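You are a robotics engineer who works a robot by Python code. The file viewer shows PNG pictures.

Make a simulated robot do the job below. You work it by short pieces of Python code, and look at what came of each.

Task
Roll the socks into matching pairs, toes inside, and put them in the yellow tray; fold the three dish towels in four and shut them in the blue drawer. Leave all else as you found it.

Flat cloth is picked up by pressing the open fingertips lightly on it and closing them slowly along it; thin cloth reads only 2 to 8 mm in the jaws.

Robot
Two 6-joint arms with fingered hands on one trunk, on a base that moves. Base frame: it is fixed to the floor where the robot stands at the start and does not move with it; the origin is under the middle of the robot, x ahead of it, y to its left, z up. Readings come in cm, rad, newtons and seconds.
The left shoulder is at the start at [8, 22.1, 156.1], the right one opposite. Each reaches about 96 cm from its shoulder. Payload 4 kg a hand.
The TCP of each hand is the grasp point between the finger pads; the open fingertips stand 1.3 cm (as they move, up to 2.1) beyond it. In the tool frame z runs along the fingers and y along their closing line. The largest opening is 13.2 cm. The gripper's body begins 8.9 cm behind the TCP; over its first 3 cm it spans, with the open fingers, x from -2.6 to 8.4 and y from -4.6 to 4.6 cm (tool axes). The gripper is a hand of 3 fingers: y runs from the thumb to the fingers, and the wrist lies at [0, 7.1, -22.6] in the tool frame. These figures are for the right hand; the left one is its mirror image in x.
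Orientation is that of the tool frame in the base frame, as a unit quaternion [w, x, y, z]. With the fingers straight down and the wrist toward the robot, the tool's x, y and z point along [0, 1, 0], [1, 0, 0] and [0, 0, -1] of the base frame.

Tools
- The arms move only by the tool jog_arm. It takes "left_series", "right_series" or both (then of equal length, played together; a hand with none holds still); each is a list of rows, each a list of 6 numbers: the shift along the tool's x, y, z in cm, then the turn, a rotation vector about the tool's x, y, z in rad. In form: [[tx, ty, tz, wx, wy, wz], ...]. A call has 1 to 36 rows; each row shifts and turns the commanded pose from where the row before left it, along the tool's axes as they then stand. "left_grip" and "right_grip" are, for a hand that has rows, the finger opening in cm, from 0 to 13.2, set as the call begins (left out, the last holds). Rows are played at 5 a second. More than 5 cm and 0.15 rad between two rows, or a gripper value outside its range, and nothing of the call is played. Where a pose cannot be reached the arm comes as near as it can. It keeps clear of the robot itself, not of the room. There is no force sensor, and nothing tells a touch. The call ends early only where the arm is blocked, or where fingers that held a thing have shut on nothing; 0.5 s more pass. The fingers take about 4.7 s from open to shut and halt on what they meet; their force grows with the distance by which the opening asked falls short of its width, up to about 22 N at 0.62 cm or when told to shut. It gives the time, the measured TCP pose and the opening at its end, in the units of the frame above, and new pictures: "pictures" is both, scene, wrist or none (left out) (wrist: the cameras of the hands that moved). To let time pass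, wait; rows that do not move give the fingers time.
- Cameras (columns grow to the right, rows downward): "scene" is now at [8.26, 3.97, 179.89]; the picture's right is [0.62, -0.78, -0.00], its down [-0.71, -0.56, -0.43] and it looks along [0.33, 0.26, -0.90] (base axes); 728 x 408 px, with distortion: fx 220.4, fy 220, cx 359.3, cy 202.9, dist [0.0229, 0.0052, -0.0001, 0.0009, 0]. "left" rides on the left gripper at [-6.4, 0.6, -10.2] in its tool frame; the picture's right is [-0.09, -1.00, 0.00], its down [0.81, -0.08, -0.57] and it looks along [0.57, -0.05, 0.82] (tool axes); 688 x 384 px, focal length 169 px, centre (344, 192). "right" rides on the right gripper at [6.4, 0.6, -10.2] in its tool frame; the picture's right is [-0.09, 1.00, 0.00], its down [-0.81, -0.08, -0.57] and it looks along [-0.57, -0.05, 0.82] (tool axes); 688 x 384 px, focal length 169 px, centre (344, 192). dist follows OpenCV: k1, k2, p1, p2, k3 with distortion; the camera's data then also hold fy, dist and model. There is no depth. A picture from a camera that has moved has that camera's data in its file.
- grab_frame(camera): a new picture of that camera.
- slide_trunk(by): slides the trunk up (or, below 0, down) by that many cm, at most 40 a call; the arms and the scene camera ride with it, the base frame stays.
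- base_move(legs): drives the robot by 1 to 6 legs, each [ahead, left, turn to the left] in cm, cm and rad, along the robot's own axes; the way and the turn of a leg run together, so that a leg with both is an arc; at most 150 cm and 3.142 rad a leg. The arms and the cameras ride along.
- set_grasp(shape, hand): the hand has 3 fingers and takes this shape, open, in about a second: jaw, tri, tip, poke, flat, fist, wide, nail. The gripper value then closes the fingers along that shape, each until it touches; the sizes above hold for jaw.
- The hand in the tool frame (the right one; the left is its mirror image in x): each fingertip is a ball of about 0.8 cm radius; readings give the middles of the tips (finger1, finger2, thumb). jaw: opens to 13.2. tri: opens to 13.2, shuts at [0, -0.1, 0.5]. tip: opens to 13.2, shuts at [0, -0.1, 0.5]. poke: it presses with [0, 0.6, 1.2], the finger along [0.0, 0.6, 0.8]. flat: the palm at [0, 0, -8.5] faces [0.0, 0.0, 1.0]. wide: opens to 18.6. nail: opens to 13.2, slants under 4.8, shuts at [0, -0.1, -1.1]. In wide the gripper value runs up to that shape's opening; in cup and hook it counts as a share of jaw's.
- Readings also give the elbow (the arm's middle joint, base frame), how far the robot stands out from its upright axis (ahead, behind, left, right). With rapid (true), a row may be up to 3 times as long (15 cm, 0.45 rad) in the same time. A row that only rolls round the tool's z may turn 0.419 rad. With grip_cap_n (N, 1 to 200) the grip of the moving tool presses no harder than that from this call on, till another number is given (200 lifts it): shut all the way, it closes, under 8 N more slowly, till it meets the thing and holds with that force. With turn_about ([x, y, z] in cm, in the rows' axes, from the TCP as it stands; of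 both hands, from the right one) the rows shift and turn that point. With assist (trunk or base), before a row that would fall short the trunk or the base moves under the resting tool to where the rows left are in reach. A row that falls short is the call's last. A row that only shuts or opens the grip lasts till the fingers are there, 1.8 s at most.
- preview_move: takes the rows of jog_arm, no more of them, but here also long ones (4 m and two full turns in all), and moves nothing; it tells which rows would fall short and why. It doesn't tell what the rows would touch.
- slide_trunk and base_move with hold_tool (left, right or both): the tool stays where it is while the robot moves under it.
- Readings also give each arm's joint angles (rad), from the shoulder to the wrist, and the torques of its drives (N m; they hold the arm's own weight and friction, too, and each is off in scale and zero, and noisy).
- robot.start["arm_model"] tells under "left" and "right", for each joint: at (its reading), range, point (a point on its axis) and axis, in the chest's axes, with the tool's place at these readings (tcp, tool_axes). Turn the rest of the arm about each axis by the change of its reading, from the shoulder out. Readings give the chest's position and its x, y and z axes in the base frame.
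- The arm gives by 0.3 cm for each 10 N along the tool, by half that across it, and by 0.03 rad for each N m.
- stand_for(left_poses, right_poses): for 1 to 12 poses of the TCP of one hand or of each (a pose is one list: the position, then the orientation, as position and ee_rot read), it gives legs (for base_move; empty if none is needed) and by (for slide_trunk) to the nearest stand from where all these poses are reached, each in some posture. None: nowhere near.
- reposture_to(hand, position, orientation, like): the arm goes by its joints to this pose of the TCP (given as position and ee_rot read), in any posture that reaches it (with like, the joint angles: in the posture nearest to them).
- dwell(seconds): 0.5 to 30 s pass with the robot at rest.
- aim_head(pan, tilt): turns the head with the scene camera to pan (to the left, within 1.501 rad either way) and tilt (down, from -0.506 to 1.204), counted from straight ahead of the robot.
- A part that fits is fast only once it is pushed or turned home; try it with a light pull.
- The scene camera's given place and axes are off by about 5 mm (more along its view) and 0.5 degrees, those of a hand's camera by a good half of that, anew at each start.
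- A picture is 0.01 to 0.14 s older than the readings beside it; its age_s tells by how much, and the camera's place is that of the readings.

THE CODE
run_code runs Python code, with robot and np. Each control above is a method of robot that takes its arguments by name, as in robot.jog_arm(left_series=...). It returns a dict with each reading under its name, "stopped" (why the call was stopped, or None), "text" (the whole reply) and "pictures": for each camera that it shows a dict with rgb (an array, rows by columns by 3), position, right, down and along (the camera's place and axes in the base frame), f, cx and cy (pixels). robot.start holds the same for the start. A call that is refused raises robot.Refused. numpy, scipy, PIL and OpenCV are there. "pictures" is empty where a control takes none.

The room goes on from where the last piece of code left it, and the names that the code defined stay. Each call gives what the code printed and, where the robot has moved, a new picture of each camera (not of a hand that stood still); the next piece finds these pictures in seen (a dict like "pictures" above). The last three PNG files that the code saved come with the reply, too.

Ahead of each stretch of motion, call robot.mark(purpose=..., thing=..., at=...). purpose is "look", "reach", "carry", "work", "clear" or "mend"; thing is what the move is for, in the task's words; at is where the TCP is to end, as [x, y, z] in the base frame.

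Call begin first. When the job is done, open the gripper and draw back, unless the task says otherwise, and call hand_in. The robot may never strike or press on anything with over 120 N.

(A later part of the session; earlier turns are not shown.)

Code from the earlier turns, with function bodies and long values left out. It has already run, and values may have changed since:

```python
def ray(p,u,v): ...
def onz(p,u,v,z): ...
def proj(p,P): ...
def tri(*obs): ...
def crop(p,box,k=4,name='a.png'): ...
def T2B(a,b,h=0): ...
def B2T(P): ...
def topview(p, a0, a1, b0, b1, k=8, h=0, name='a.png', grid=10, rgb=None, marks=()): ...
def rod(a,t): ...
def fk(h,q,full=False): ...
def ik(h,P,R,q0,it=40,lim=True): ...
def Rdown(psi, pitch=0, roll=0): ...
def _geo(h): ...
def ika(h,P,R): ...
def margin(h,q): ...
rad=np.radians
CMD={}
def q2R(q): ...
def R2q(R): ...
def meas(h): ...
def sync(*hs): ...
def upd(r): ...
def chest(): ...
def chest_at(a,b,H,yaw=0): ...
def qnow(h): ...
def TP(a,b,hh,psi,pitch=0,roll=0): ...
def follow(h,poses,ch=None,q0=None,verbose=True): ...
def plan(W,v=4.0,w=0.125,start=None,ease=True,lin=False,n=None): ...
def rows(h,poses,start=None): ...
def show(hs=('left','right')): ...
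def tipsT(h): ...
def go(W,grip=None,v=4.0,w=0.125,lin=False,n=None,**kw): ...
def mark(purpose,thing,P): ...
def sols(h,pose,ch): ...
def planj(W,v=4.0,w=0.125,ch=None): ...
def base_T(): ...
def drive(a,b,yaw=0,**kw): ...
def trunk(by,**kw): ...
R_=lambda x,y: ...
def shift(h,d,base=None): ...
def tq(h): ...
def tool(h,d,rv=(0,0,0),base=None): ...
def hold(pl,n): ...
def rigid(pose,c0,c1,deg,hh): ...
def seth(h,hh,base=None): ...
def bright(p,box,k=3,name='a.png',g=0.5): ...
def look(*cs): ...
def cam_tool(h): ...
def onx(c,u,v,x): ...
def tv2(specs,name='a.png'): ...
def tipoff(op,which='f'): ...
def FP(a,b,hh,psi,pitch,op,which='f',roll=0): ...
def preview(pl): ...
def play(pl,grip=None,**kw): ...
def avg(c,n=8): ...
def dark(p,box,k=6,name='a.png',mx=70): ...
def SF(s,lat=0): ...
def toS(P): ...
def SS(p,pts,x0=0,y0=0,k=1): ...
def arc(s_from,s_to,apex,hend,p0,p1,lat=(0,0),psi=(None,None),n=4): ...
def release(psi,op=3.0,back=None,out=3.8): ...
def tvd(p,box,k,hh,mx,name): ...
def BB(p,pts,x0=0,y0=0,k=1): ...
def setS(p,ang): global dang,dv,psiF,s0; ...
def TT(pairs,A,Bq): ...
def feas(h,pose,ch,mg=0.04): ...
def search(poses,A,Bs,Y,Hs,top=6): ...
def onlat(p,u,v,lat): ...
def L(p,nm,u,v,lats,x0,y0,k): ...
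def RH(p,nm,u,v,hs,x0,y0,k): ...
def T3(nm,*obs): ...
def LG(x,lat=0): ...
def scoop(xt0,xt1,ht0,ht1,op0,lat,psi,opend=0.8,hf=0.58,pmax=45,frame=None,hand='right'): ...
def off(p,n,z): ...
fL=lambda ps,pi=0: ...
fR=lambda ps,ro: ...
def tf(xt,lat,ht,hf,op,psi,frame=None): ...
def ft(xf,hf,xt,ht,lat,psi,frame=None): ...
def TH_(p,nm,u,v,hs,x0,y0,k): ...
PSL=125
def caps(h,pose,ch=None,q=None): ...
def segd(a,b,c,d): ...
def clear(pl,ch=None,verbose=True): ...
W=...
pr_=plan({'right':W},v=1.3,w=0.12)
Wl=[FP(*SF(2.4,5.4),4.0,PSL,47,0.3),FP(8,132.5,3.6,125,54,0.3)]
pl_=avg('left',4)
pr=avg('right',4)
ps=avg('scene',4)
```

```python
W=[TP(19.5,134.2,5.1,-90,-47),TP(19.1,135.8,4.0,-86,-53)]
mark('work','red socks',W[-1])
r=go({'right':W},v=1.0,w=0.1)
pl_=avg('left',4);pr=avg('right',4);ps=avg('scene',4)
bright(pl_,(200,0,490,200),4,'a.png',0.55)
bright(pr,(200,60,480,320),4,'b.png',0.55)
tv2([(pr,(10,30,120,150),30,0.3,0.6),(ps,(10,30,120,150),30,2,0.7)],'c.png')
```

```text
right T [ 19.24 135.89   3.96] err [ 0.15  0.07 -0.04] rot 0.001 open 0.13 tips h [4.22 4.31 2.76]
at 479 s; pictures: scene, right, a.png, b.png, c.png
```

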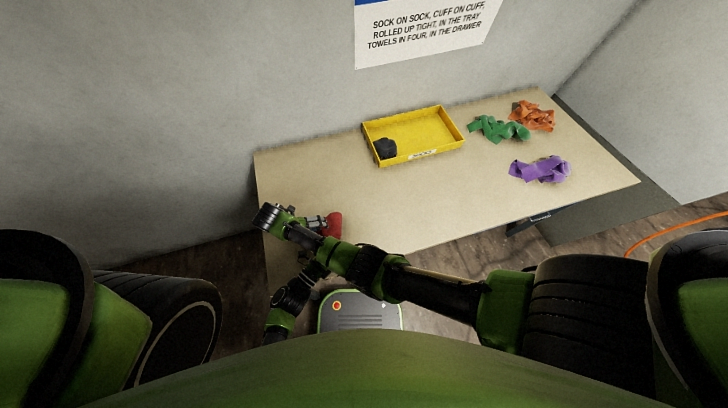

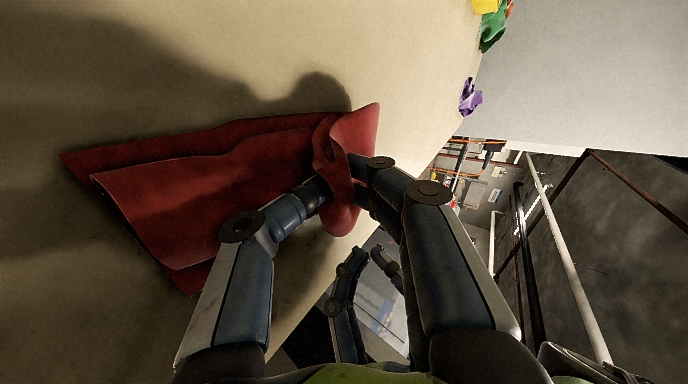

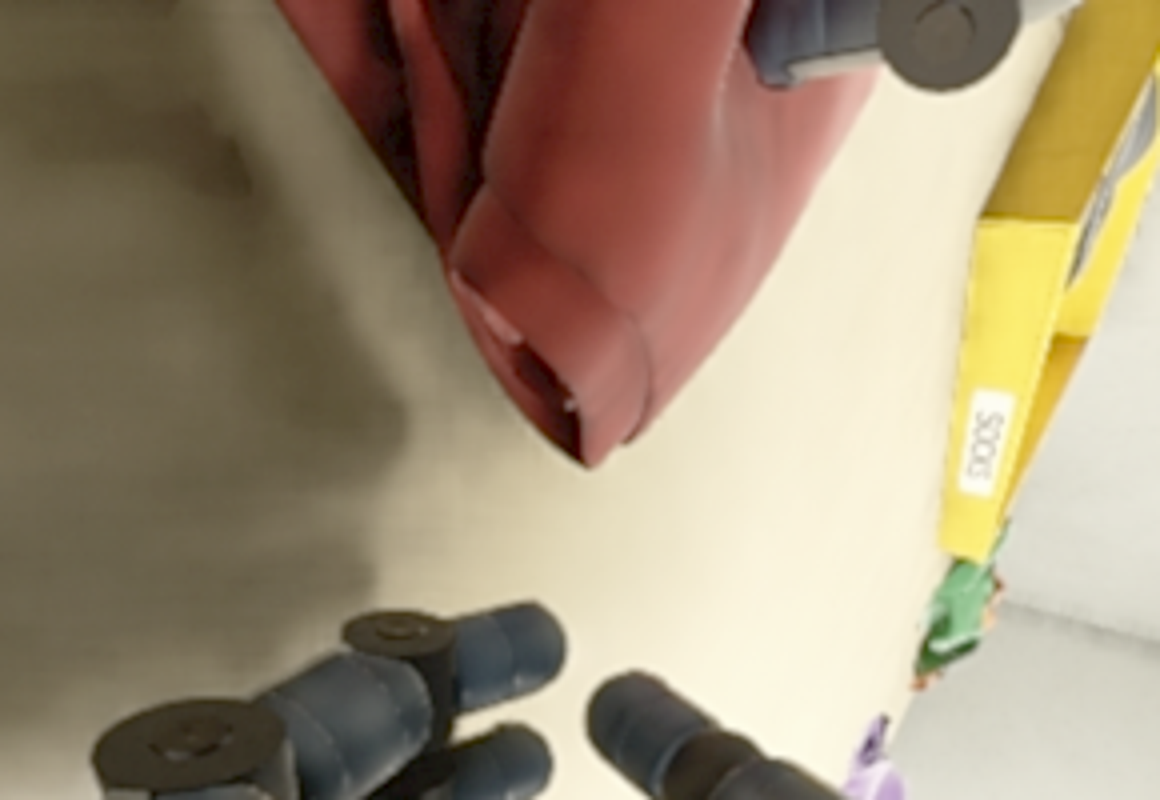

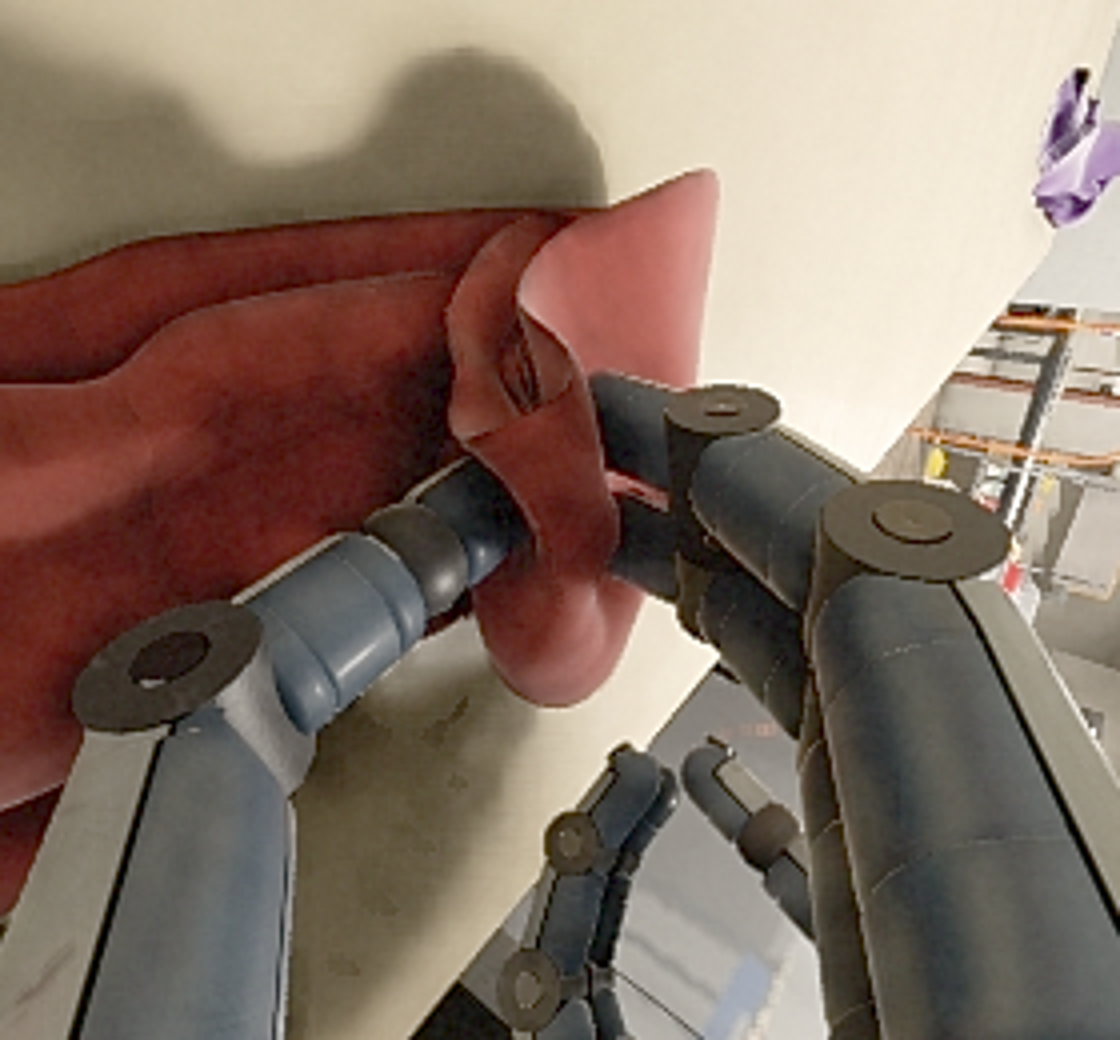

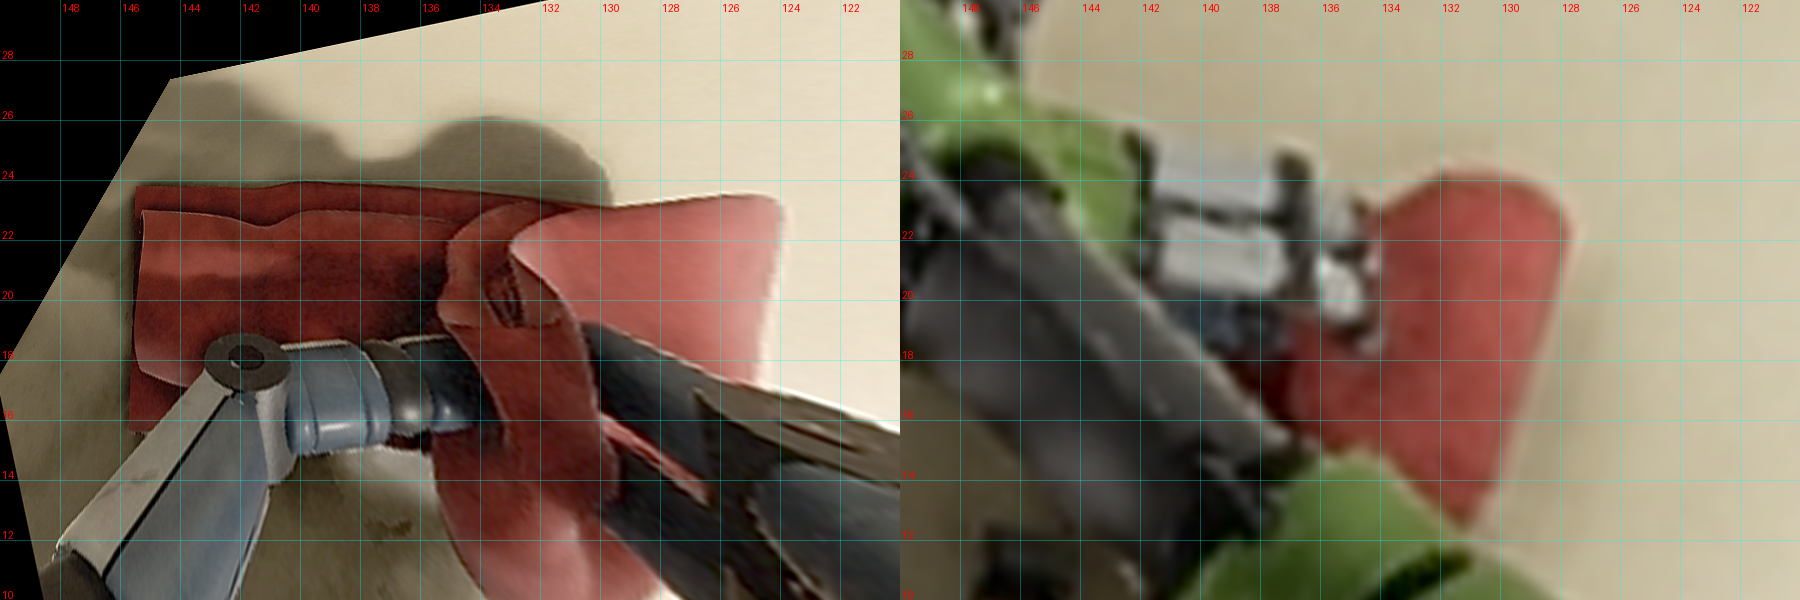

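```python
setS((19.0,129.2),90)
t=toS(T2B(*tipsT('right')[2]));print(t);x0,l0=t
mark('clear','red socks',TP(*SF(5,0),10,-95,2))
pl=plan({'right':[FP(*SF(x0+0.6,l0),2.5,-86,-52,2.5,'t')]},n=6,ease=False)
play(pl,grip={'right':2.5},quiet=True)
Wr=[FP(*SF(x0+3.2,l0),2.7,-87,-48,2.5,'t'),FP(*SF(x0+4.6,l0),6.5,-89,-32,2.5,'t'),TP(*SF(5,0),10,-95,2)]
pl=plan({'right':Wr},v=[1.6,2.2,3]);clear(pl)
r=play(pl)
pl_=avg('left',4);pr=avg('right',4);ps=avg('scene',4)
bright(pl_,(200,0,490,200),4,'a.png',0.55)
bright(pr,(200,60,480,320),4,'b.png',0.55)
tv2([(pr,(10,30,120,150),30,1.5,0.6),(ps,(10,30,120,150),30,2,0.7)],'c.png')
```

```text
[ 7.13 -0.23]
clearance (np.float64(4.4), 0, 'cam', 'body')
right T [ 19.06 134.25   9.92] err [ 0.07  0.04 -0.08] rot 0.001 open 2.44 tips h [9.38 9.34 9.59]
at 483 s; pictures: scene, right, a.png, b.png, c.png
```

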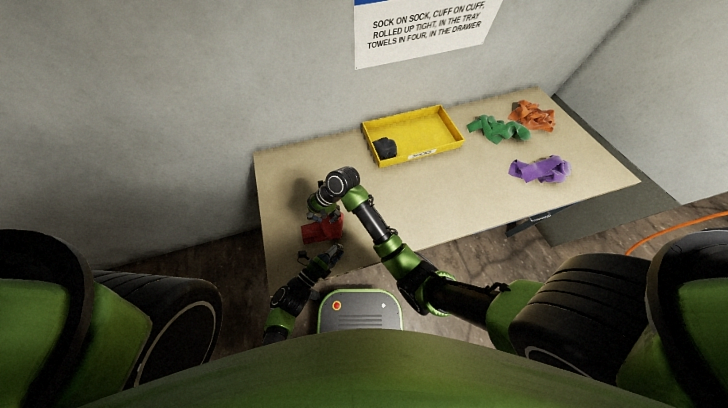

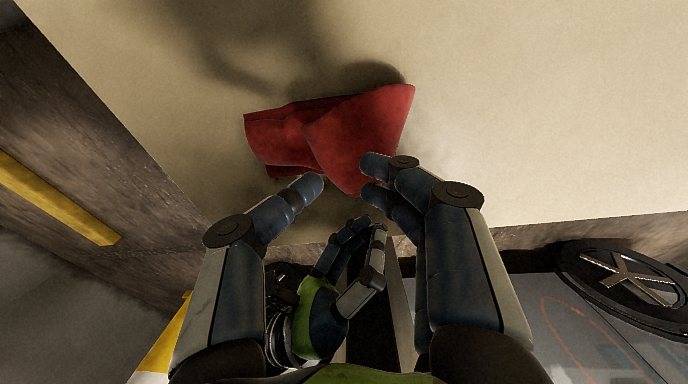

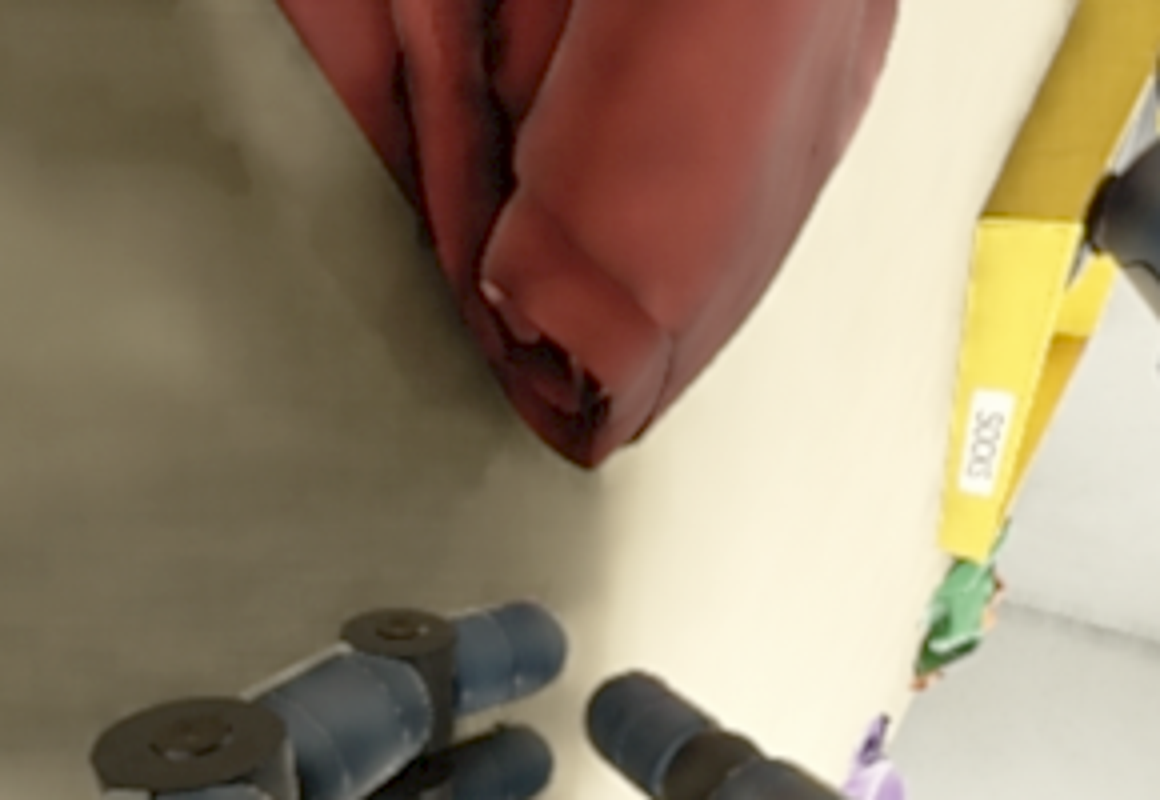

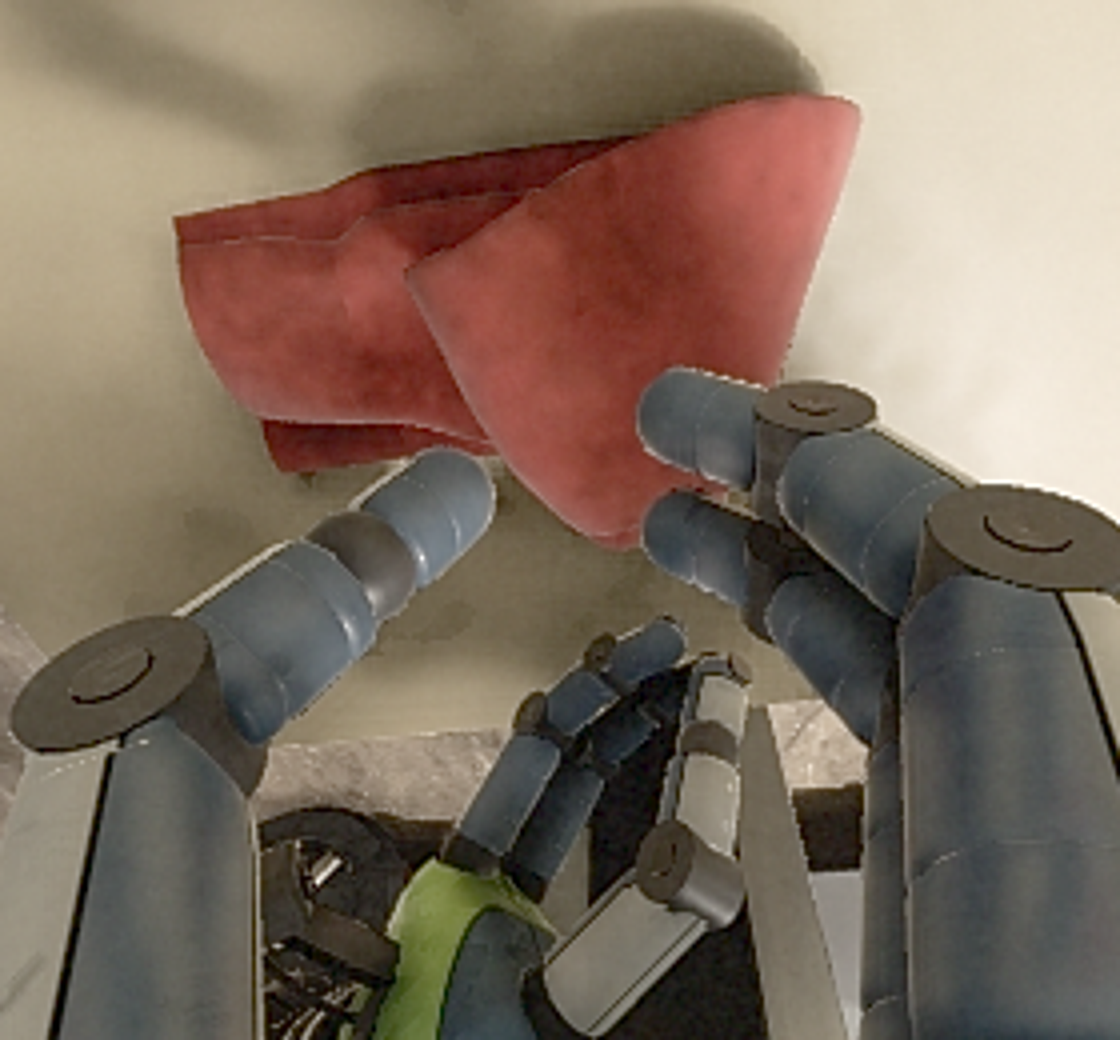

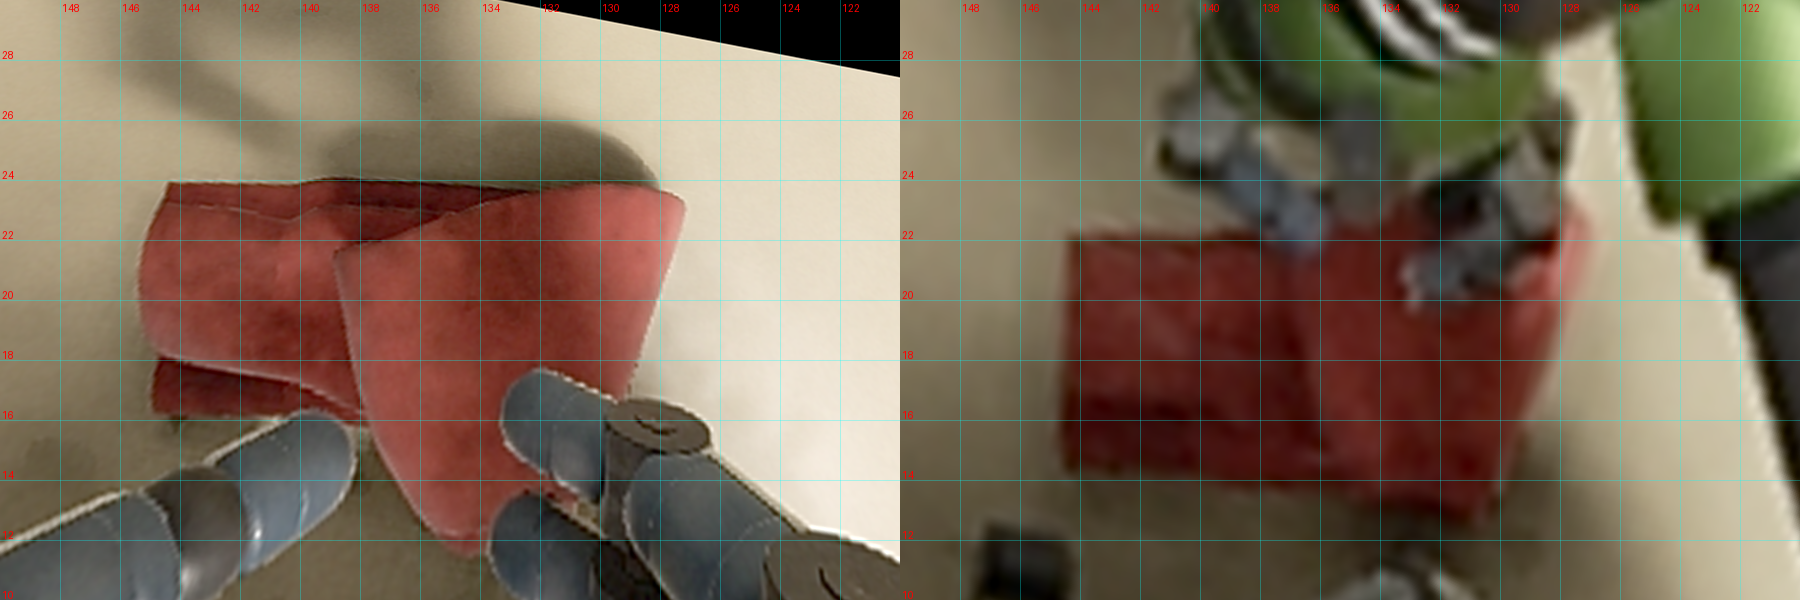

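```python
ch=chest()
for p in [TP(19.3,144.5,5.3,-90,-50),TP(19.3,145.7,4.7,-90,-52),FP(19.3,146.1,5,-90,-45,2),FP(19.3,148.5,4.8,-90,-28,3.5),TP(19.3,142.7,4.7,-90,-52)]: print(round(feas('right',p,ch),2),sols('right',p,ch)[:1])
Wr=[FP(*SF(-2.9,0),4.8,-98,14,6.6,'f'),FP(*SF(-2.6,0),0.55,-98,20,6.6,'f')]
pl=plan({'right':Wr},v=[2.2,1.6]);clear(pl)
mark('reach','red socks',Wr[-1])
r=play(pl,grip={'right':6.6})
print([np.r_[toS(T2B(*t)),t[2]].round(1) for t in tipsT('right')])
pl_=avg('left',4);pr=avg('right',4)
bright(pl_,(200,0,490,200),4,'a.png',0.55)
bright(pr,(200,60,480,320),4,'b.png',0.55)
```

```text
0.0 [array([-1.13,  0.85,  0.45, -0.12, -1.43,  2.42])]
-9 []
-9 []
0.32 [array([-1.11,  0.72,  0.77,  0.15, -1.33,  2.36])]
0.05 [array([-1.12,  0.81,  0.5 , -0.14, -1.46,  2.42])]
clearance (np.float64(7.4), 5, 'fing', 'fing')
right T [ 19.55 130.24   2.4 ] err [ 0.05  0.02 -0.03] rot 0.006 open 6.58 tips h [0.49 0.45 3.51]
[array([-2.8, -1.2,  0.5]), array([-2.4,  1.1,  0.5]), array([ 5.1, -1.2,  3.5])]
at 486 s; pictures: scene, right, a.png, b.png
```

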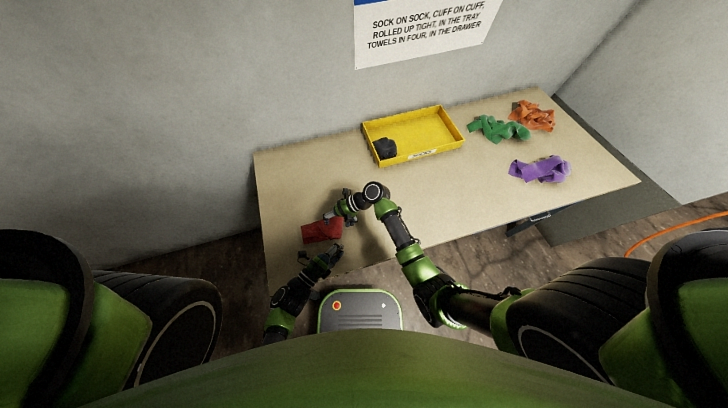

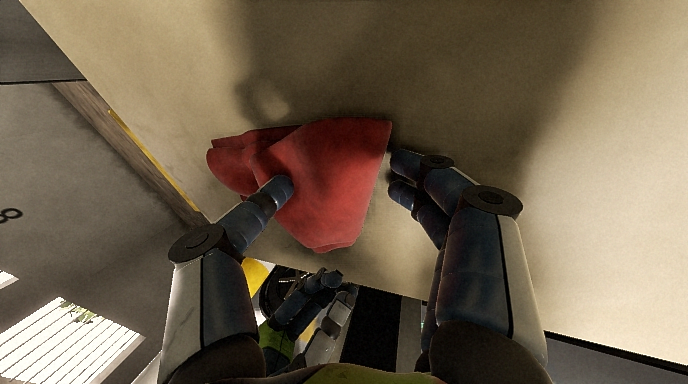

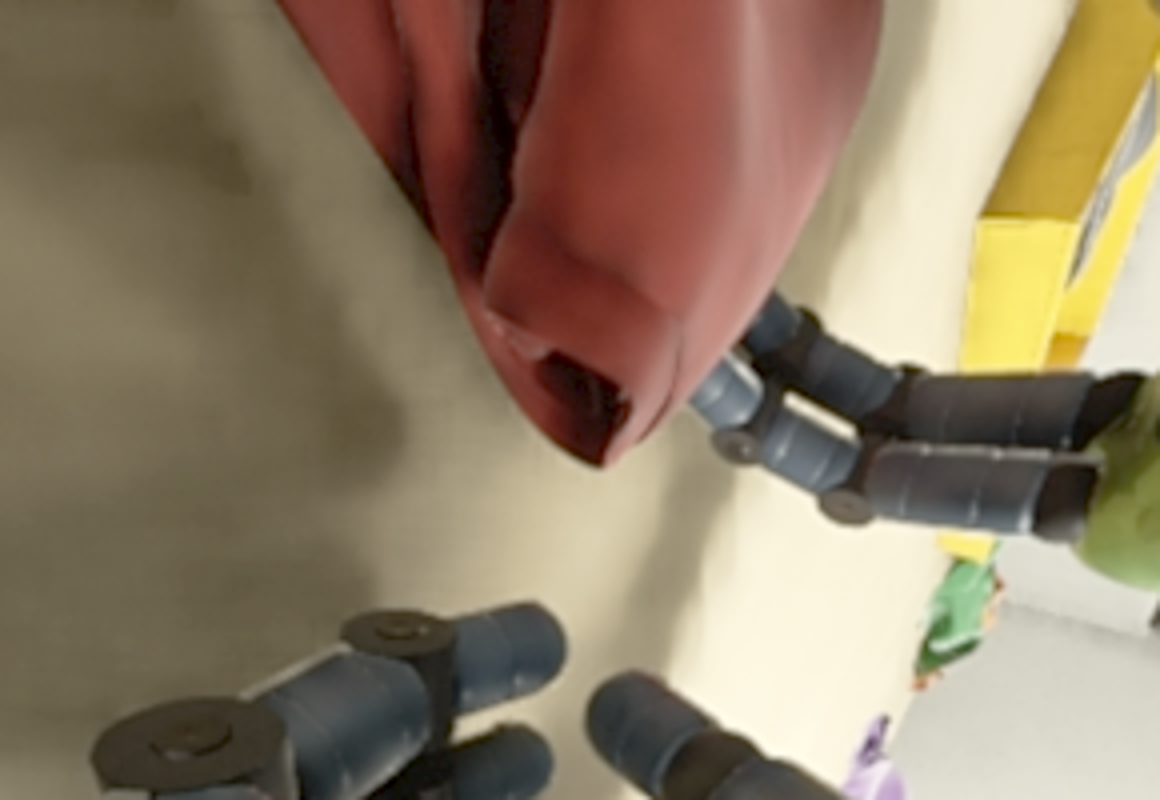

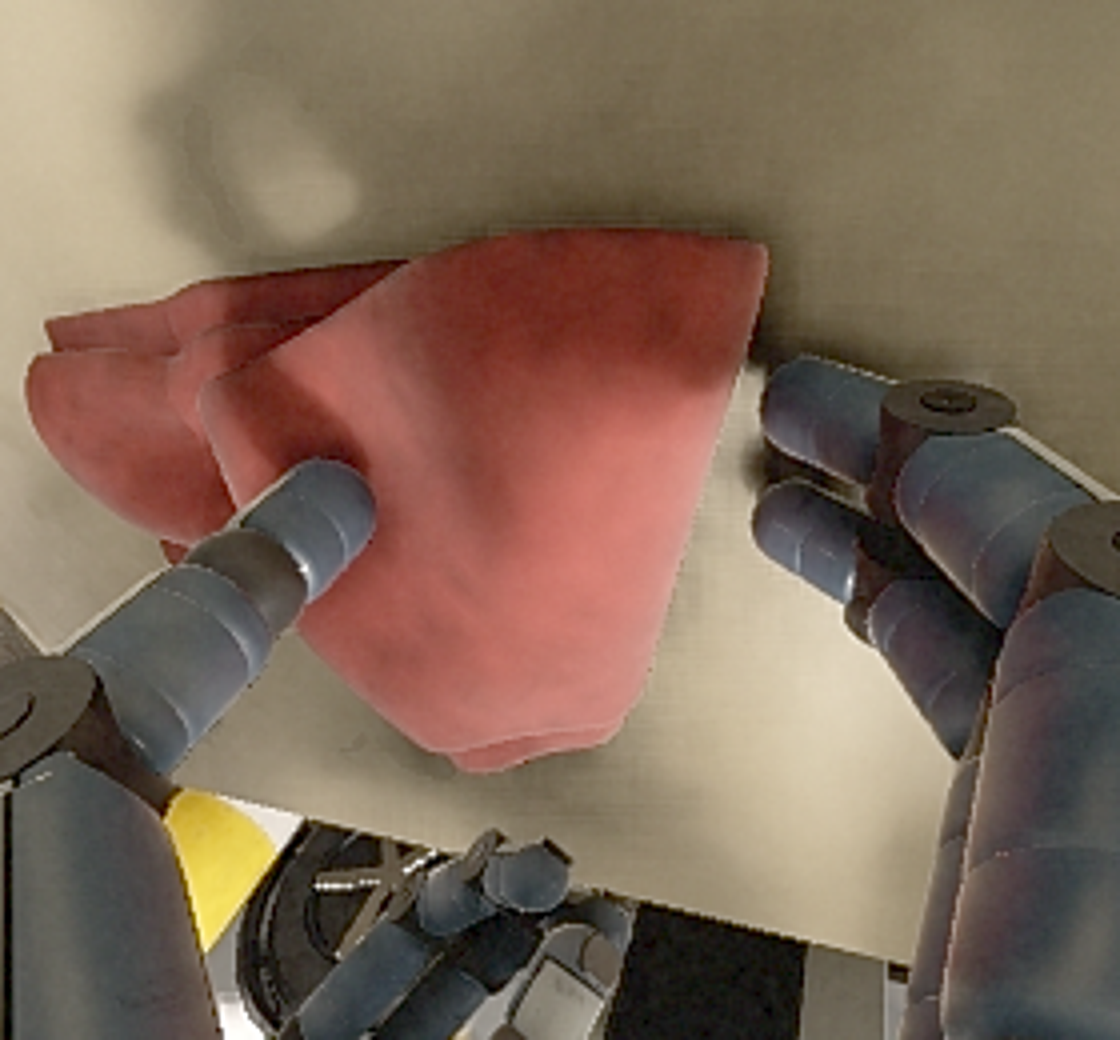

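```python
o_=SF(-2.6,0);u_=np.array([np.cos(rad(84)),np.sin(rad(84))])
def F4(x,lat=0): return o_+x*u_+lat*np.array([-u_[1],u_[0]])
sc=scoop(7.76,7.8,3.35,2.35,6.6,0.0,-97,frame=F4)
mark('work','red socks',sc[-1])
r=play(hold({'right':sc},3),grip={'right':0},grip_cap_n=14)
print([np.r_[toS(T2B(*t)),t[2]].round(1) for t in tipsT('right')])
pl_=avg('left',4);pr=avg('right',4)
bright(pl_,(200,0,490,200),4,'a.png',0.55)
bright(pr,(200,60,480,320),4,'b.png',0.55)
P=B2T(CMD['right'][0]);print(P)
W=[TP(19.9,P[1]+0.6,4.0,-96,28),TP(20.0,P[1]+2.6,6.3,-93,4),TP(20.1,P[1]+5.8,7.2,-90,-20),TP(20.1,P[1]+8.8,6.4,-87,-39),TP(20.1,P[1]+10.6,5.2,-86,-47)]
pl=plan({'right':W},v=1.3,w=0.12);print(preview(pl));clear(pl);follow('right',pl['right']);
```

```text
right T [ 19.71 133.09   1.75] err [ 0.02 -0.   -0.03] rot 0.001 open 0.21 tips h [0.94 0.95 2.67]
[array([ 3.7, -1.9,  0.9]), array([4. , 0.5, 1. ]), array([ 5.4, -0.8,  2.7])]
[ 19.69 133.09   1.78]
True
clearance (np.float64(6.5), 11, 'cam', 'fing')
right n 15 margins [0.76 1.23 0.65 1.42 0.39 0.68] maxstep 0.19 end [-1.11  0.74  0.68 -0.09 -1.5   2.32] min|q6| 1.36
at 493 s; pictures: scene, right, a.png, b.png
```

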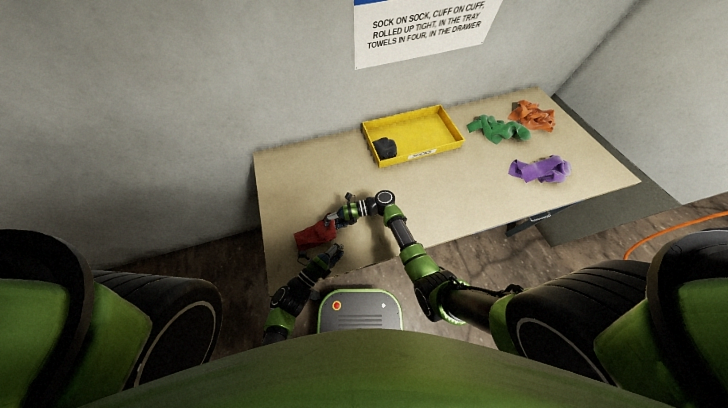

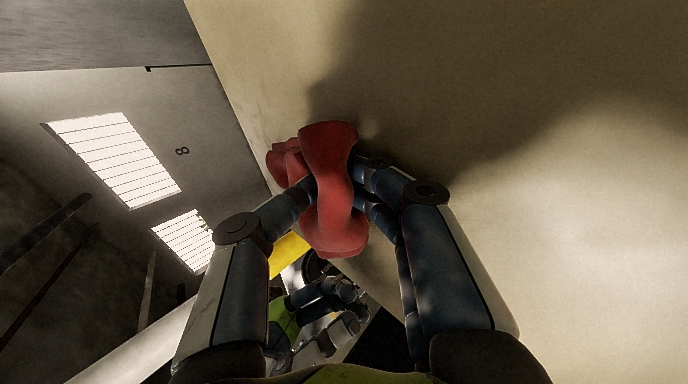

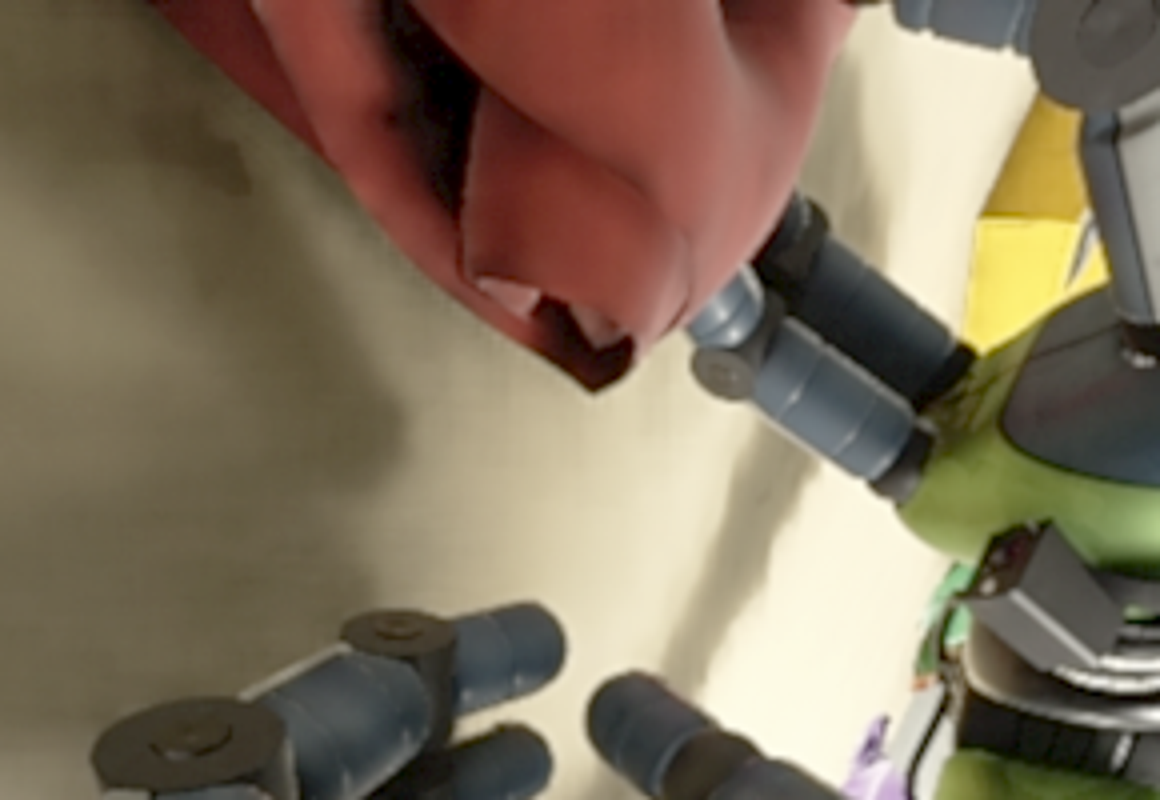

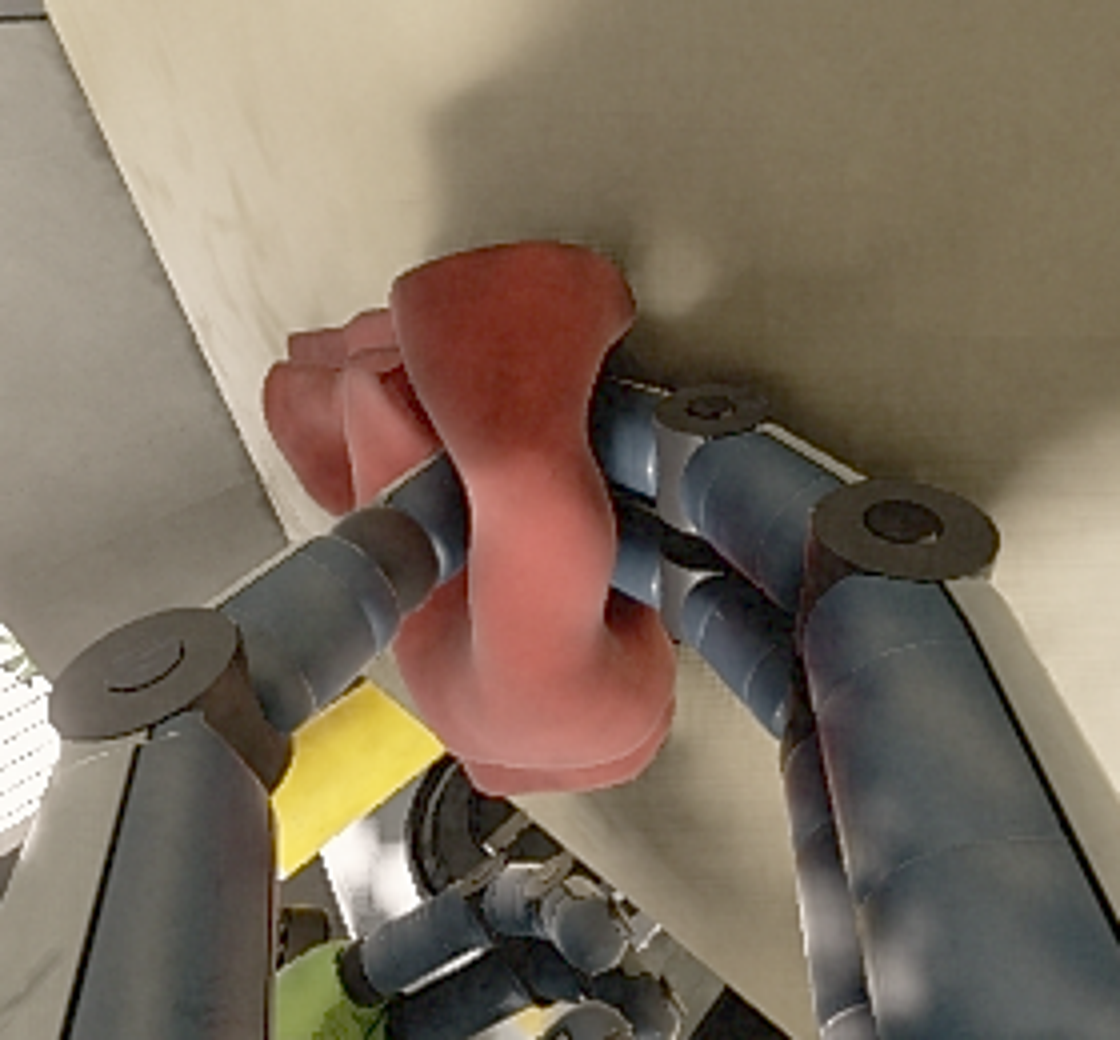

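```python
ps=avg('scene',4)
tv2([(ps,(8,30,124,154),30,0.5,0.7),(pl_,(8,30,124,154),30,0.3,0.6)],'c.png')
```

```text
at 498 s; pictures: c.png
```

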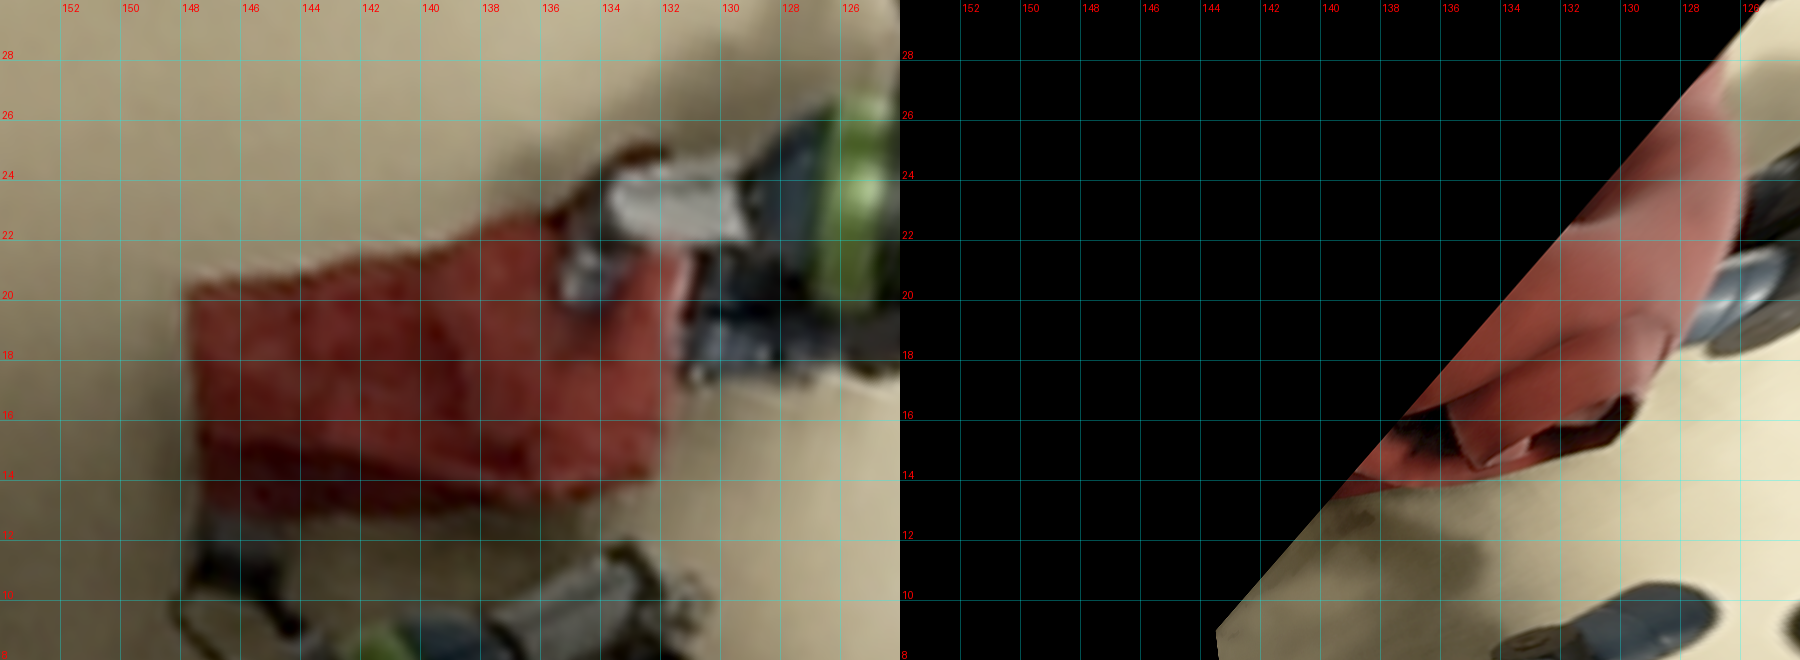

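```python
W=[TP(19.8,133.7,4.0,-94,28),TP(19.7,135.7,6.4,-90,4),TP(19.3,139.0,7.3,-86,-20),TP(18.9,142.3,6.5,-83,-39),TP(18.6,144.8,5.2,-82,-48)]
pl=plan({'right':W},v=1.3,w=0.12);print(preview(pl));c=clear(pl);follow('right',pl['right'])
if c[0]>2.5:
    mark('work','red socks',W[-1]);r=play(pl)
    pl_=avg('left',4);pr=avg('right',4);ps=avg('scene',4)
    bright(pr,(200,60,480,320),4,'b.png',0.55)
    tv2([(ps,(8,30,124,154),30,2,0.7),(pr,(8,30,124,154),30,0.3,0.6)],'c.png')
```

```text
True
clearance (np.float64(5.2), 12, 'cam', 'fing')
right n 16 margins [0.71 1.24 0.69 1.41 0.36 0.71] maxstep 0.17 end [-1.15  0.71  0.73 -0.1  -1.53  2.29] min|q6| 1.38
right T [ 18.67 144.86   5.1 ] err [ 0.08  0.05 -0.1 ] rot 0.003 open 0.23 tips h [5.15 5.2  3.63]
at 509 s; pictures: scene, right, b.png, c.png
```

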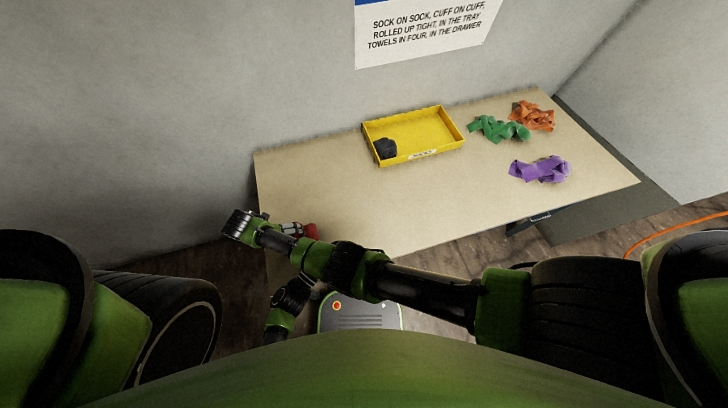

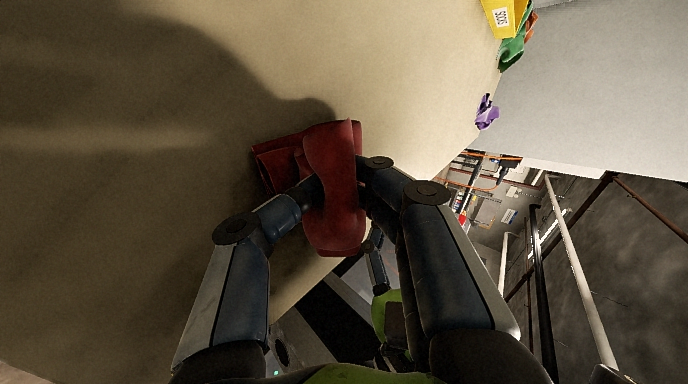

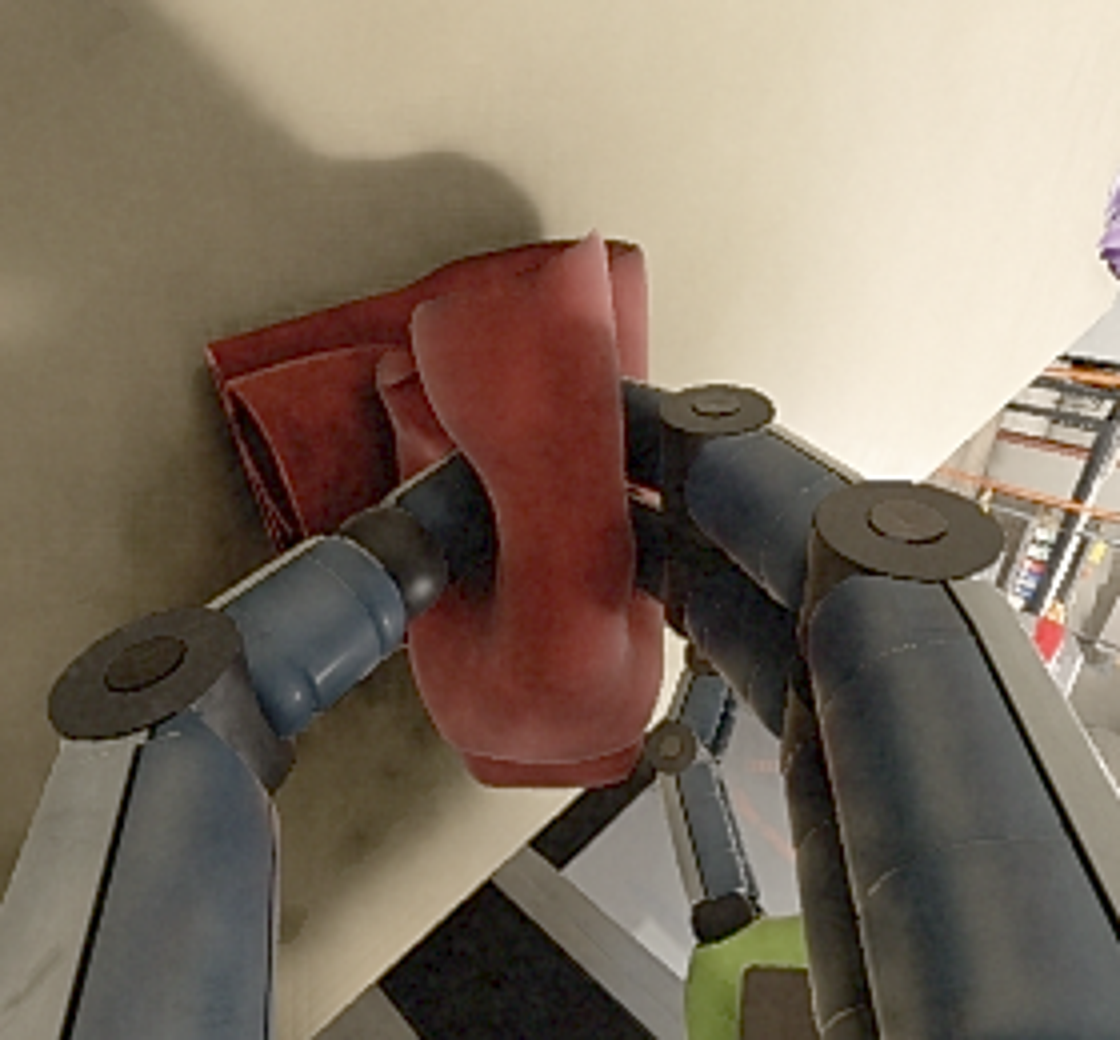

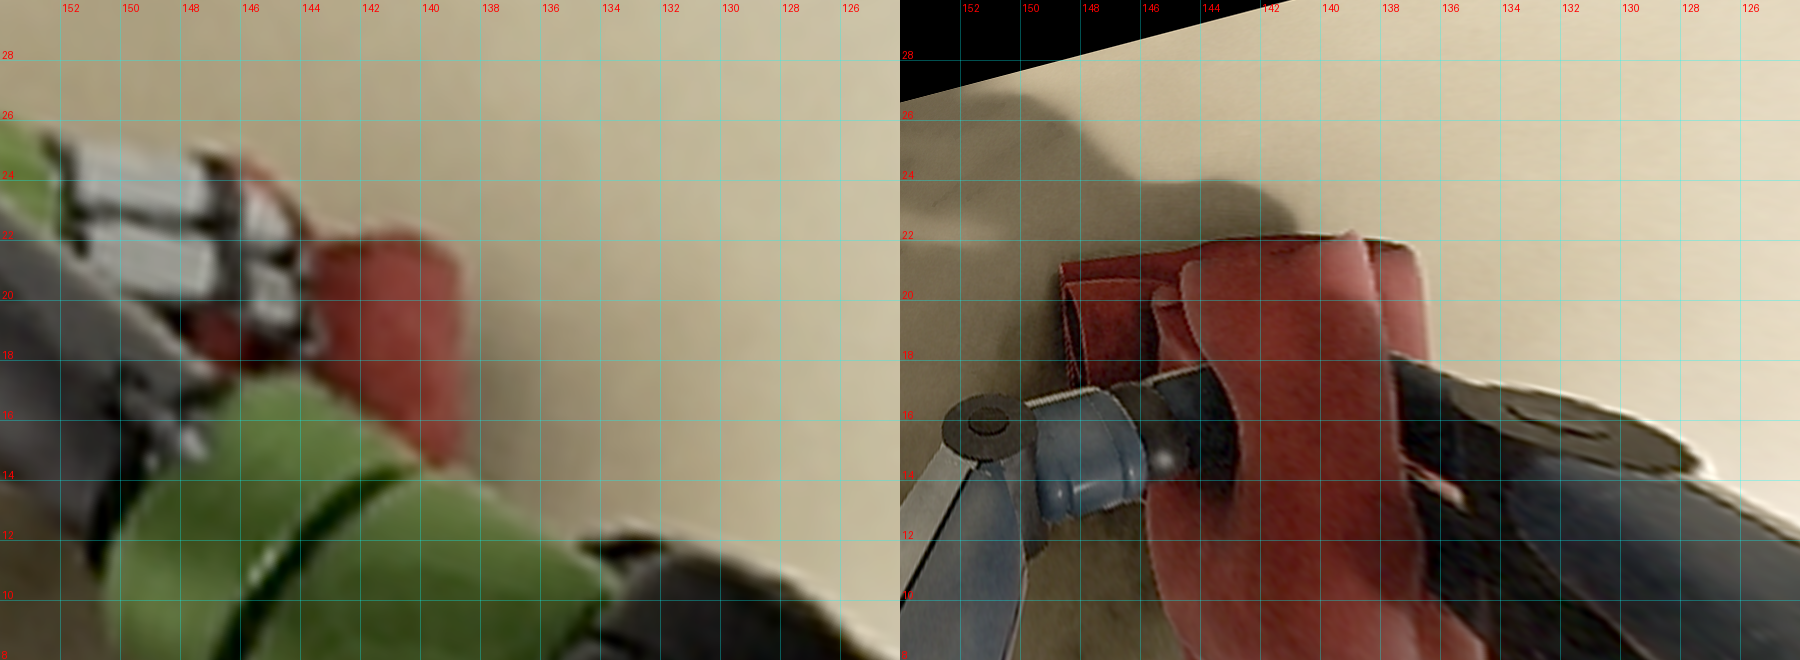

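```python
setS((20.2,133.9),98);psi=-82
print(toS(CMD['right'][0]))
mark('work','red socks',FP(*SF(15,0),4.8,psi,-28,3.5))
go({'right':[TP(*SF(12.2,0),4.7,psi,-50)]},n=2,quiet=True)
W=[FP(*SF(12.6,0),5.0,psi,-44,2.0),FP(*SF(13.6,0),4.9,psi,-35,3.5),FP(*SF(15.0,0),4.8,psi,-28,3.5)]
pl=plan({'right':W},n=10,ease=False);c=clear(pl)
r=play(pl,grip={'right':3.5},quiet=True)
W=[FP(*SF(15.0,0),7.0,psi,-22,3.5),TP(*SF(11,0),10.5,psi-4,5)]
mark('reach','red socks',W[-1])
r=go({'right':W},grip={'right':6},v=2.2)
pl_=avg('left',4);pr=avg('right',4);ps=avg('scene',4)
bright(pr,(200,60,480,320),4,'b.png',0.55)
tv2([(ps,(8,30,128,158),30,2,0.7),(pr,(8,30,128,158),30,2,0.6)],'c.png')
```

```text
[11.02  0.07]
clearance (np.float64(5.8), 7, 'wrist', 'fore')
right T [ 18.76 144.82  10.43] err [ 0.09  0.02 -0.07] rot 0.004 open 5.85 tips h [ 9.63  9.46 10.21]
at 516 s; pictures: scene, right, b.png, c.png
```

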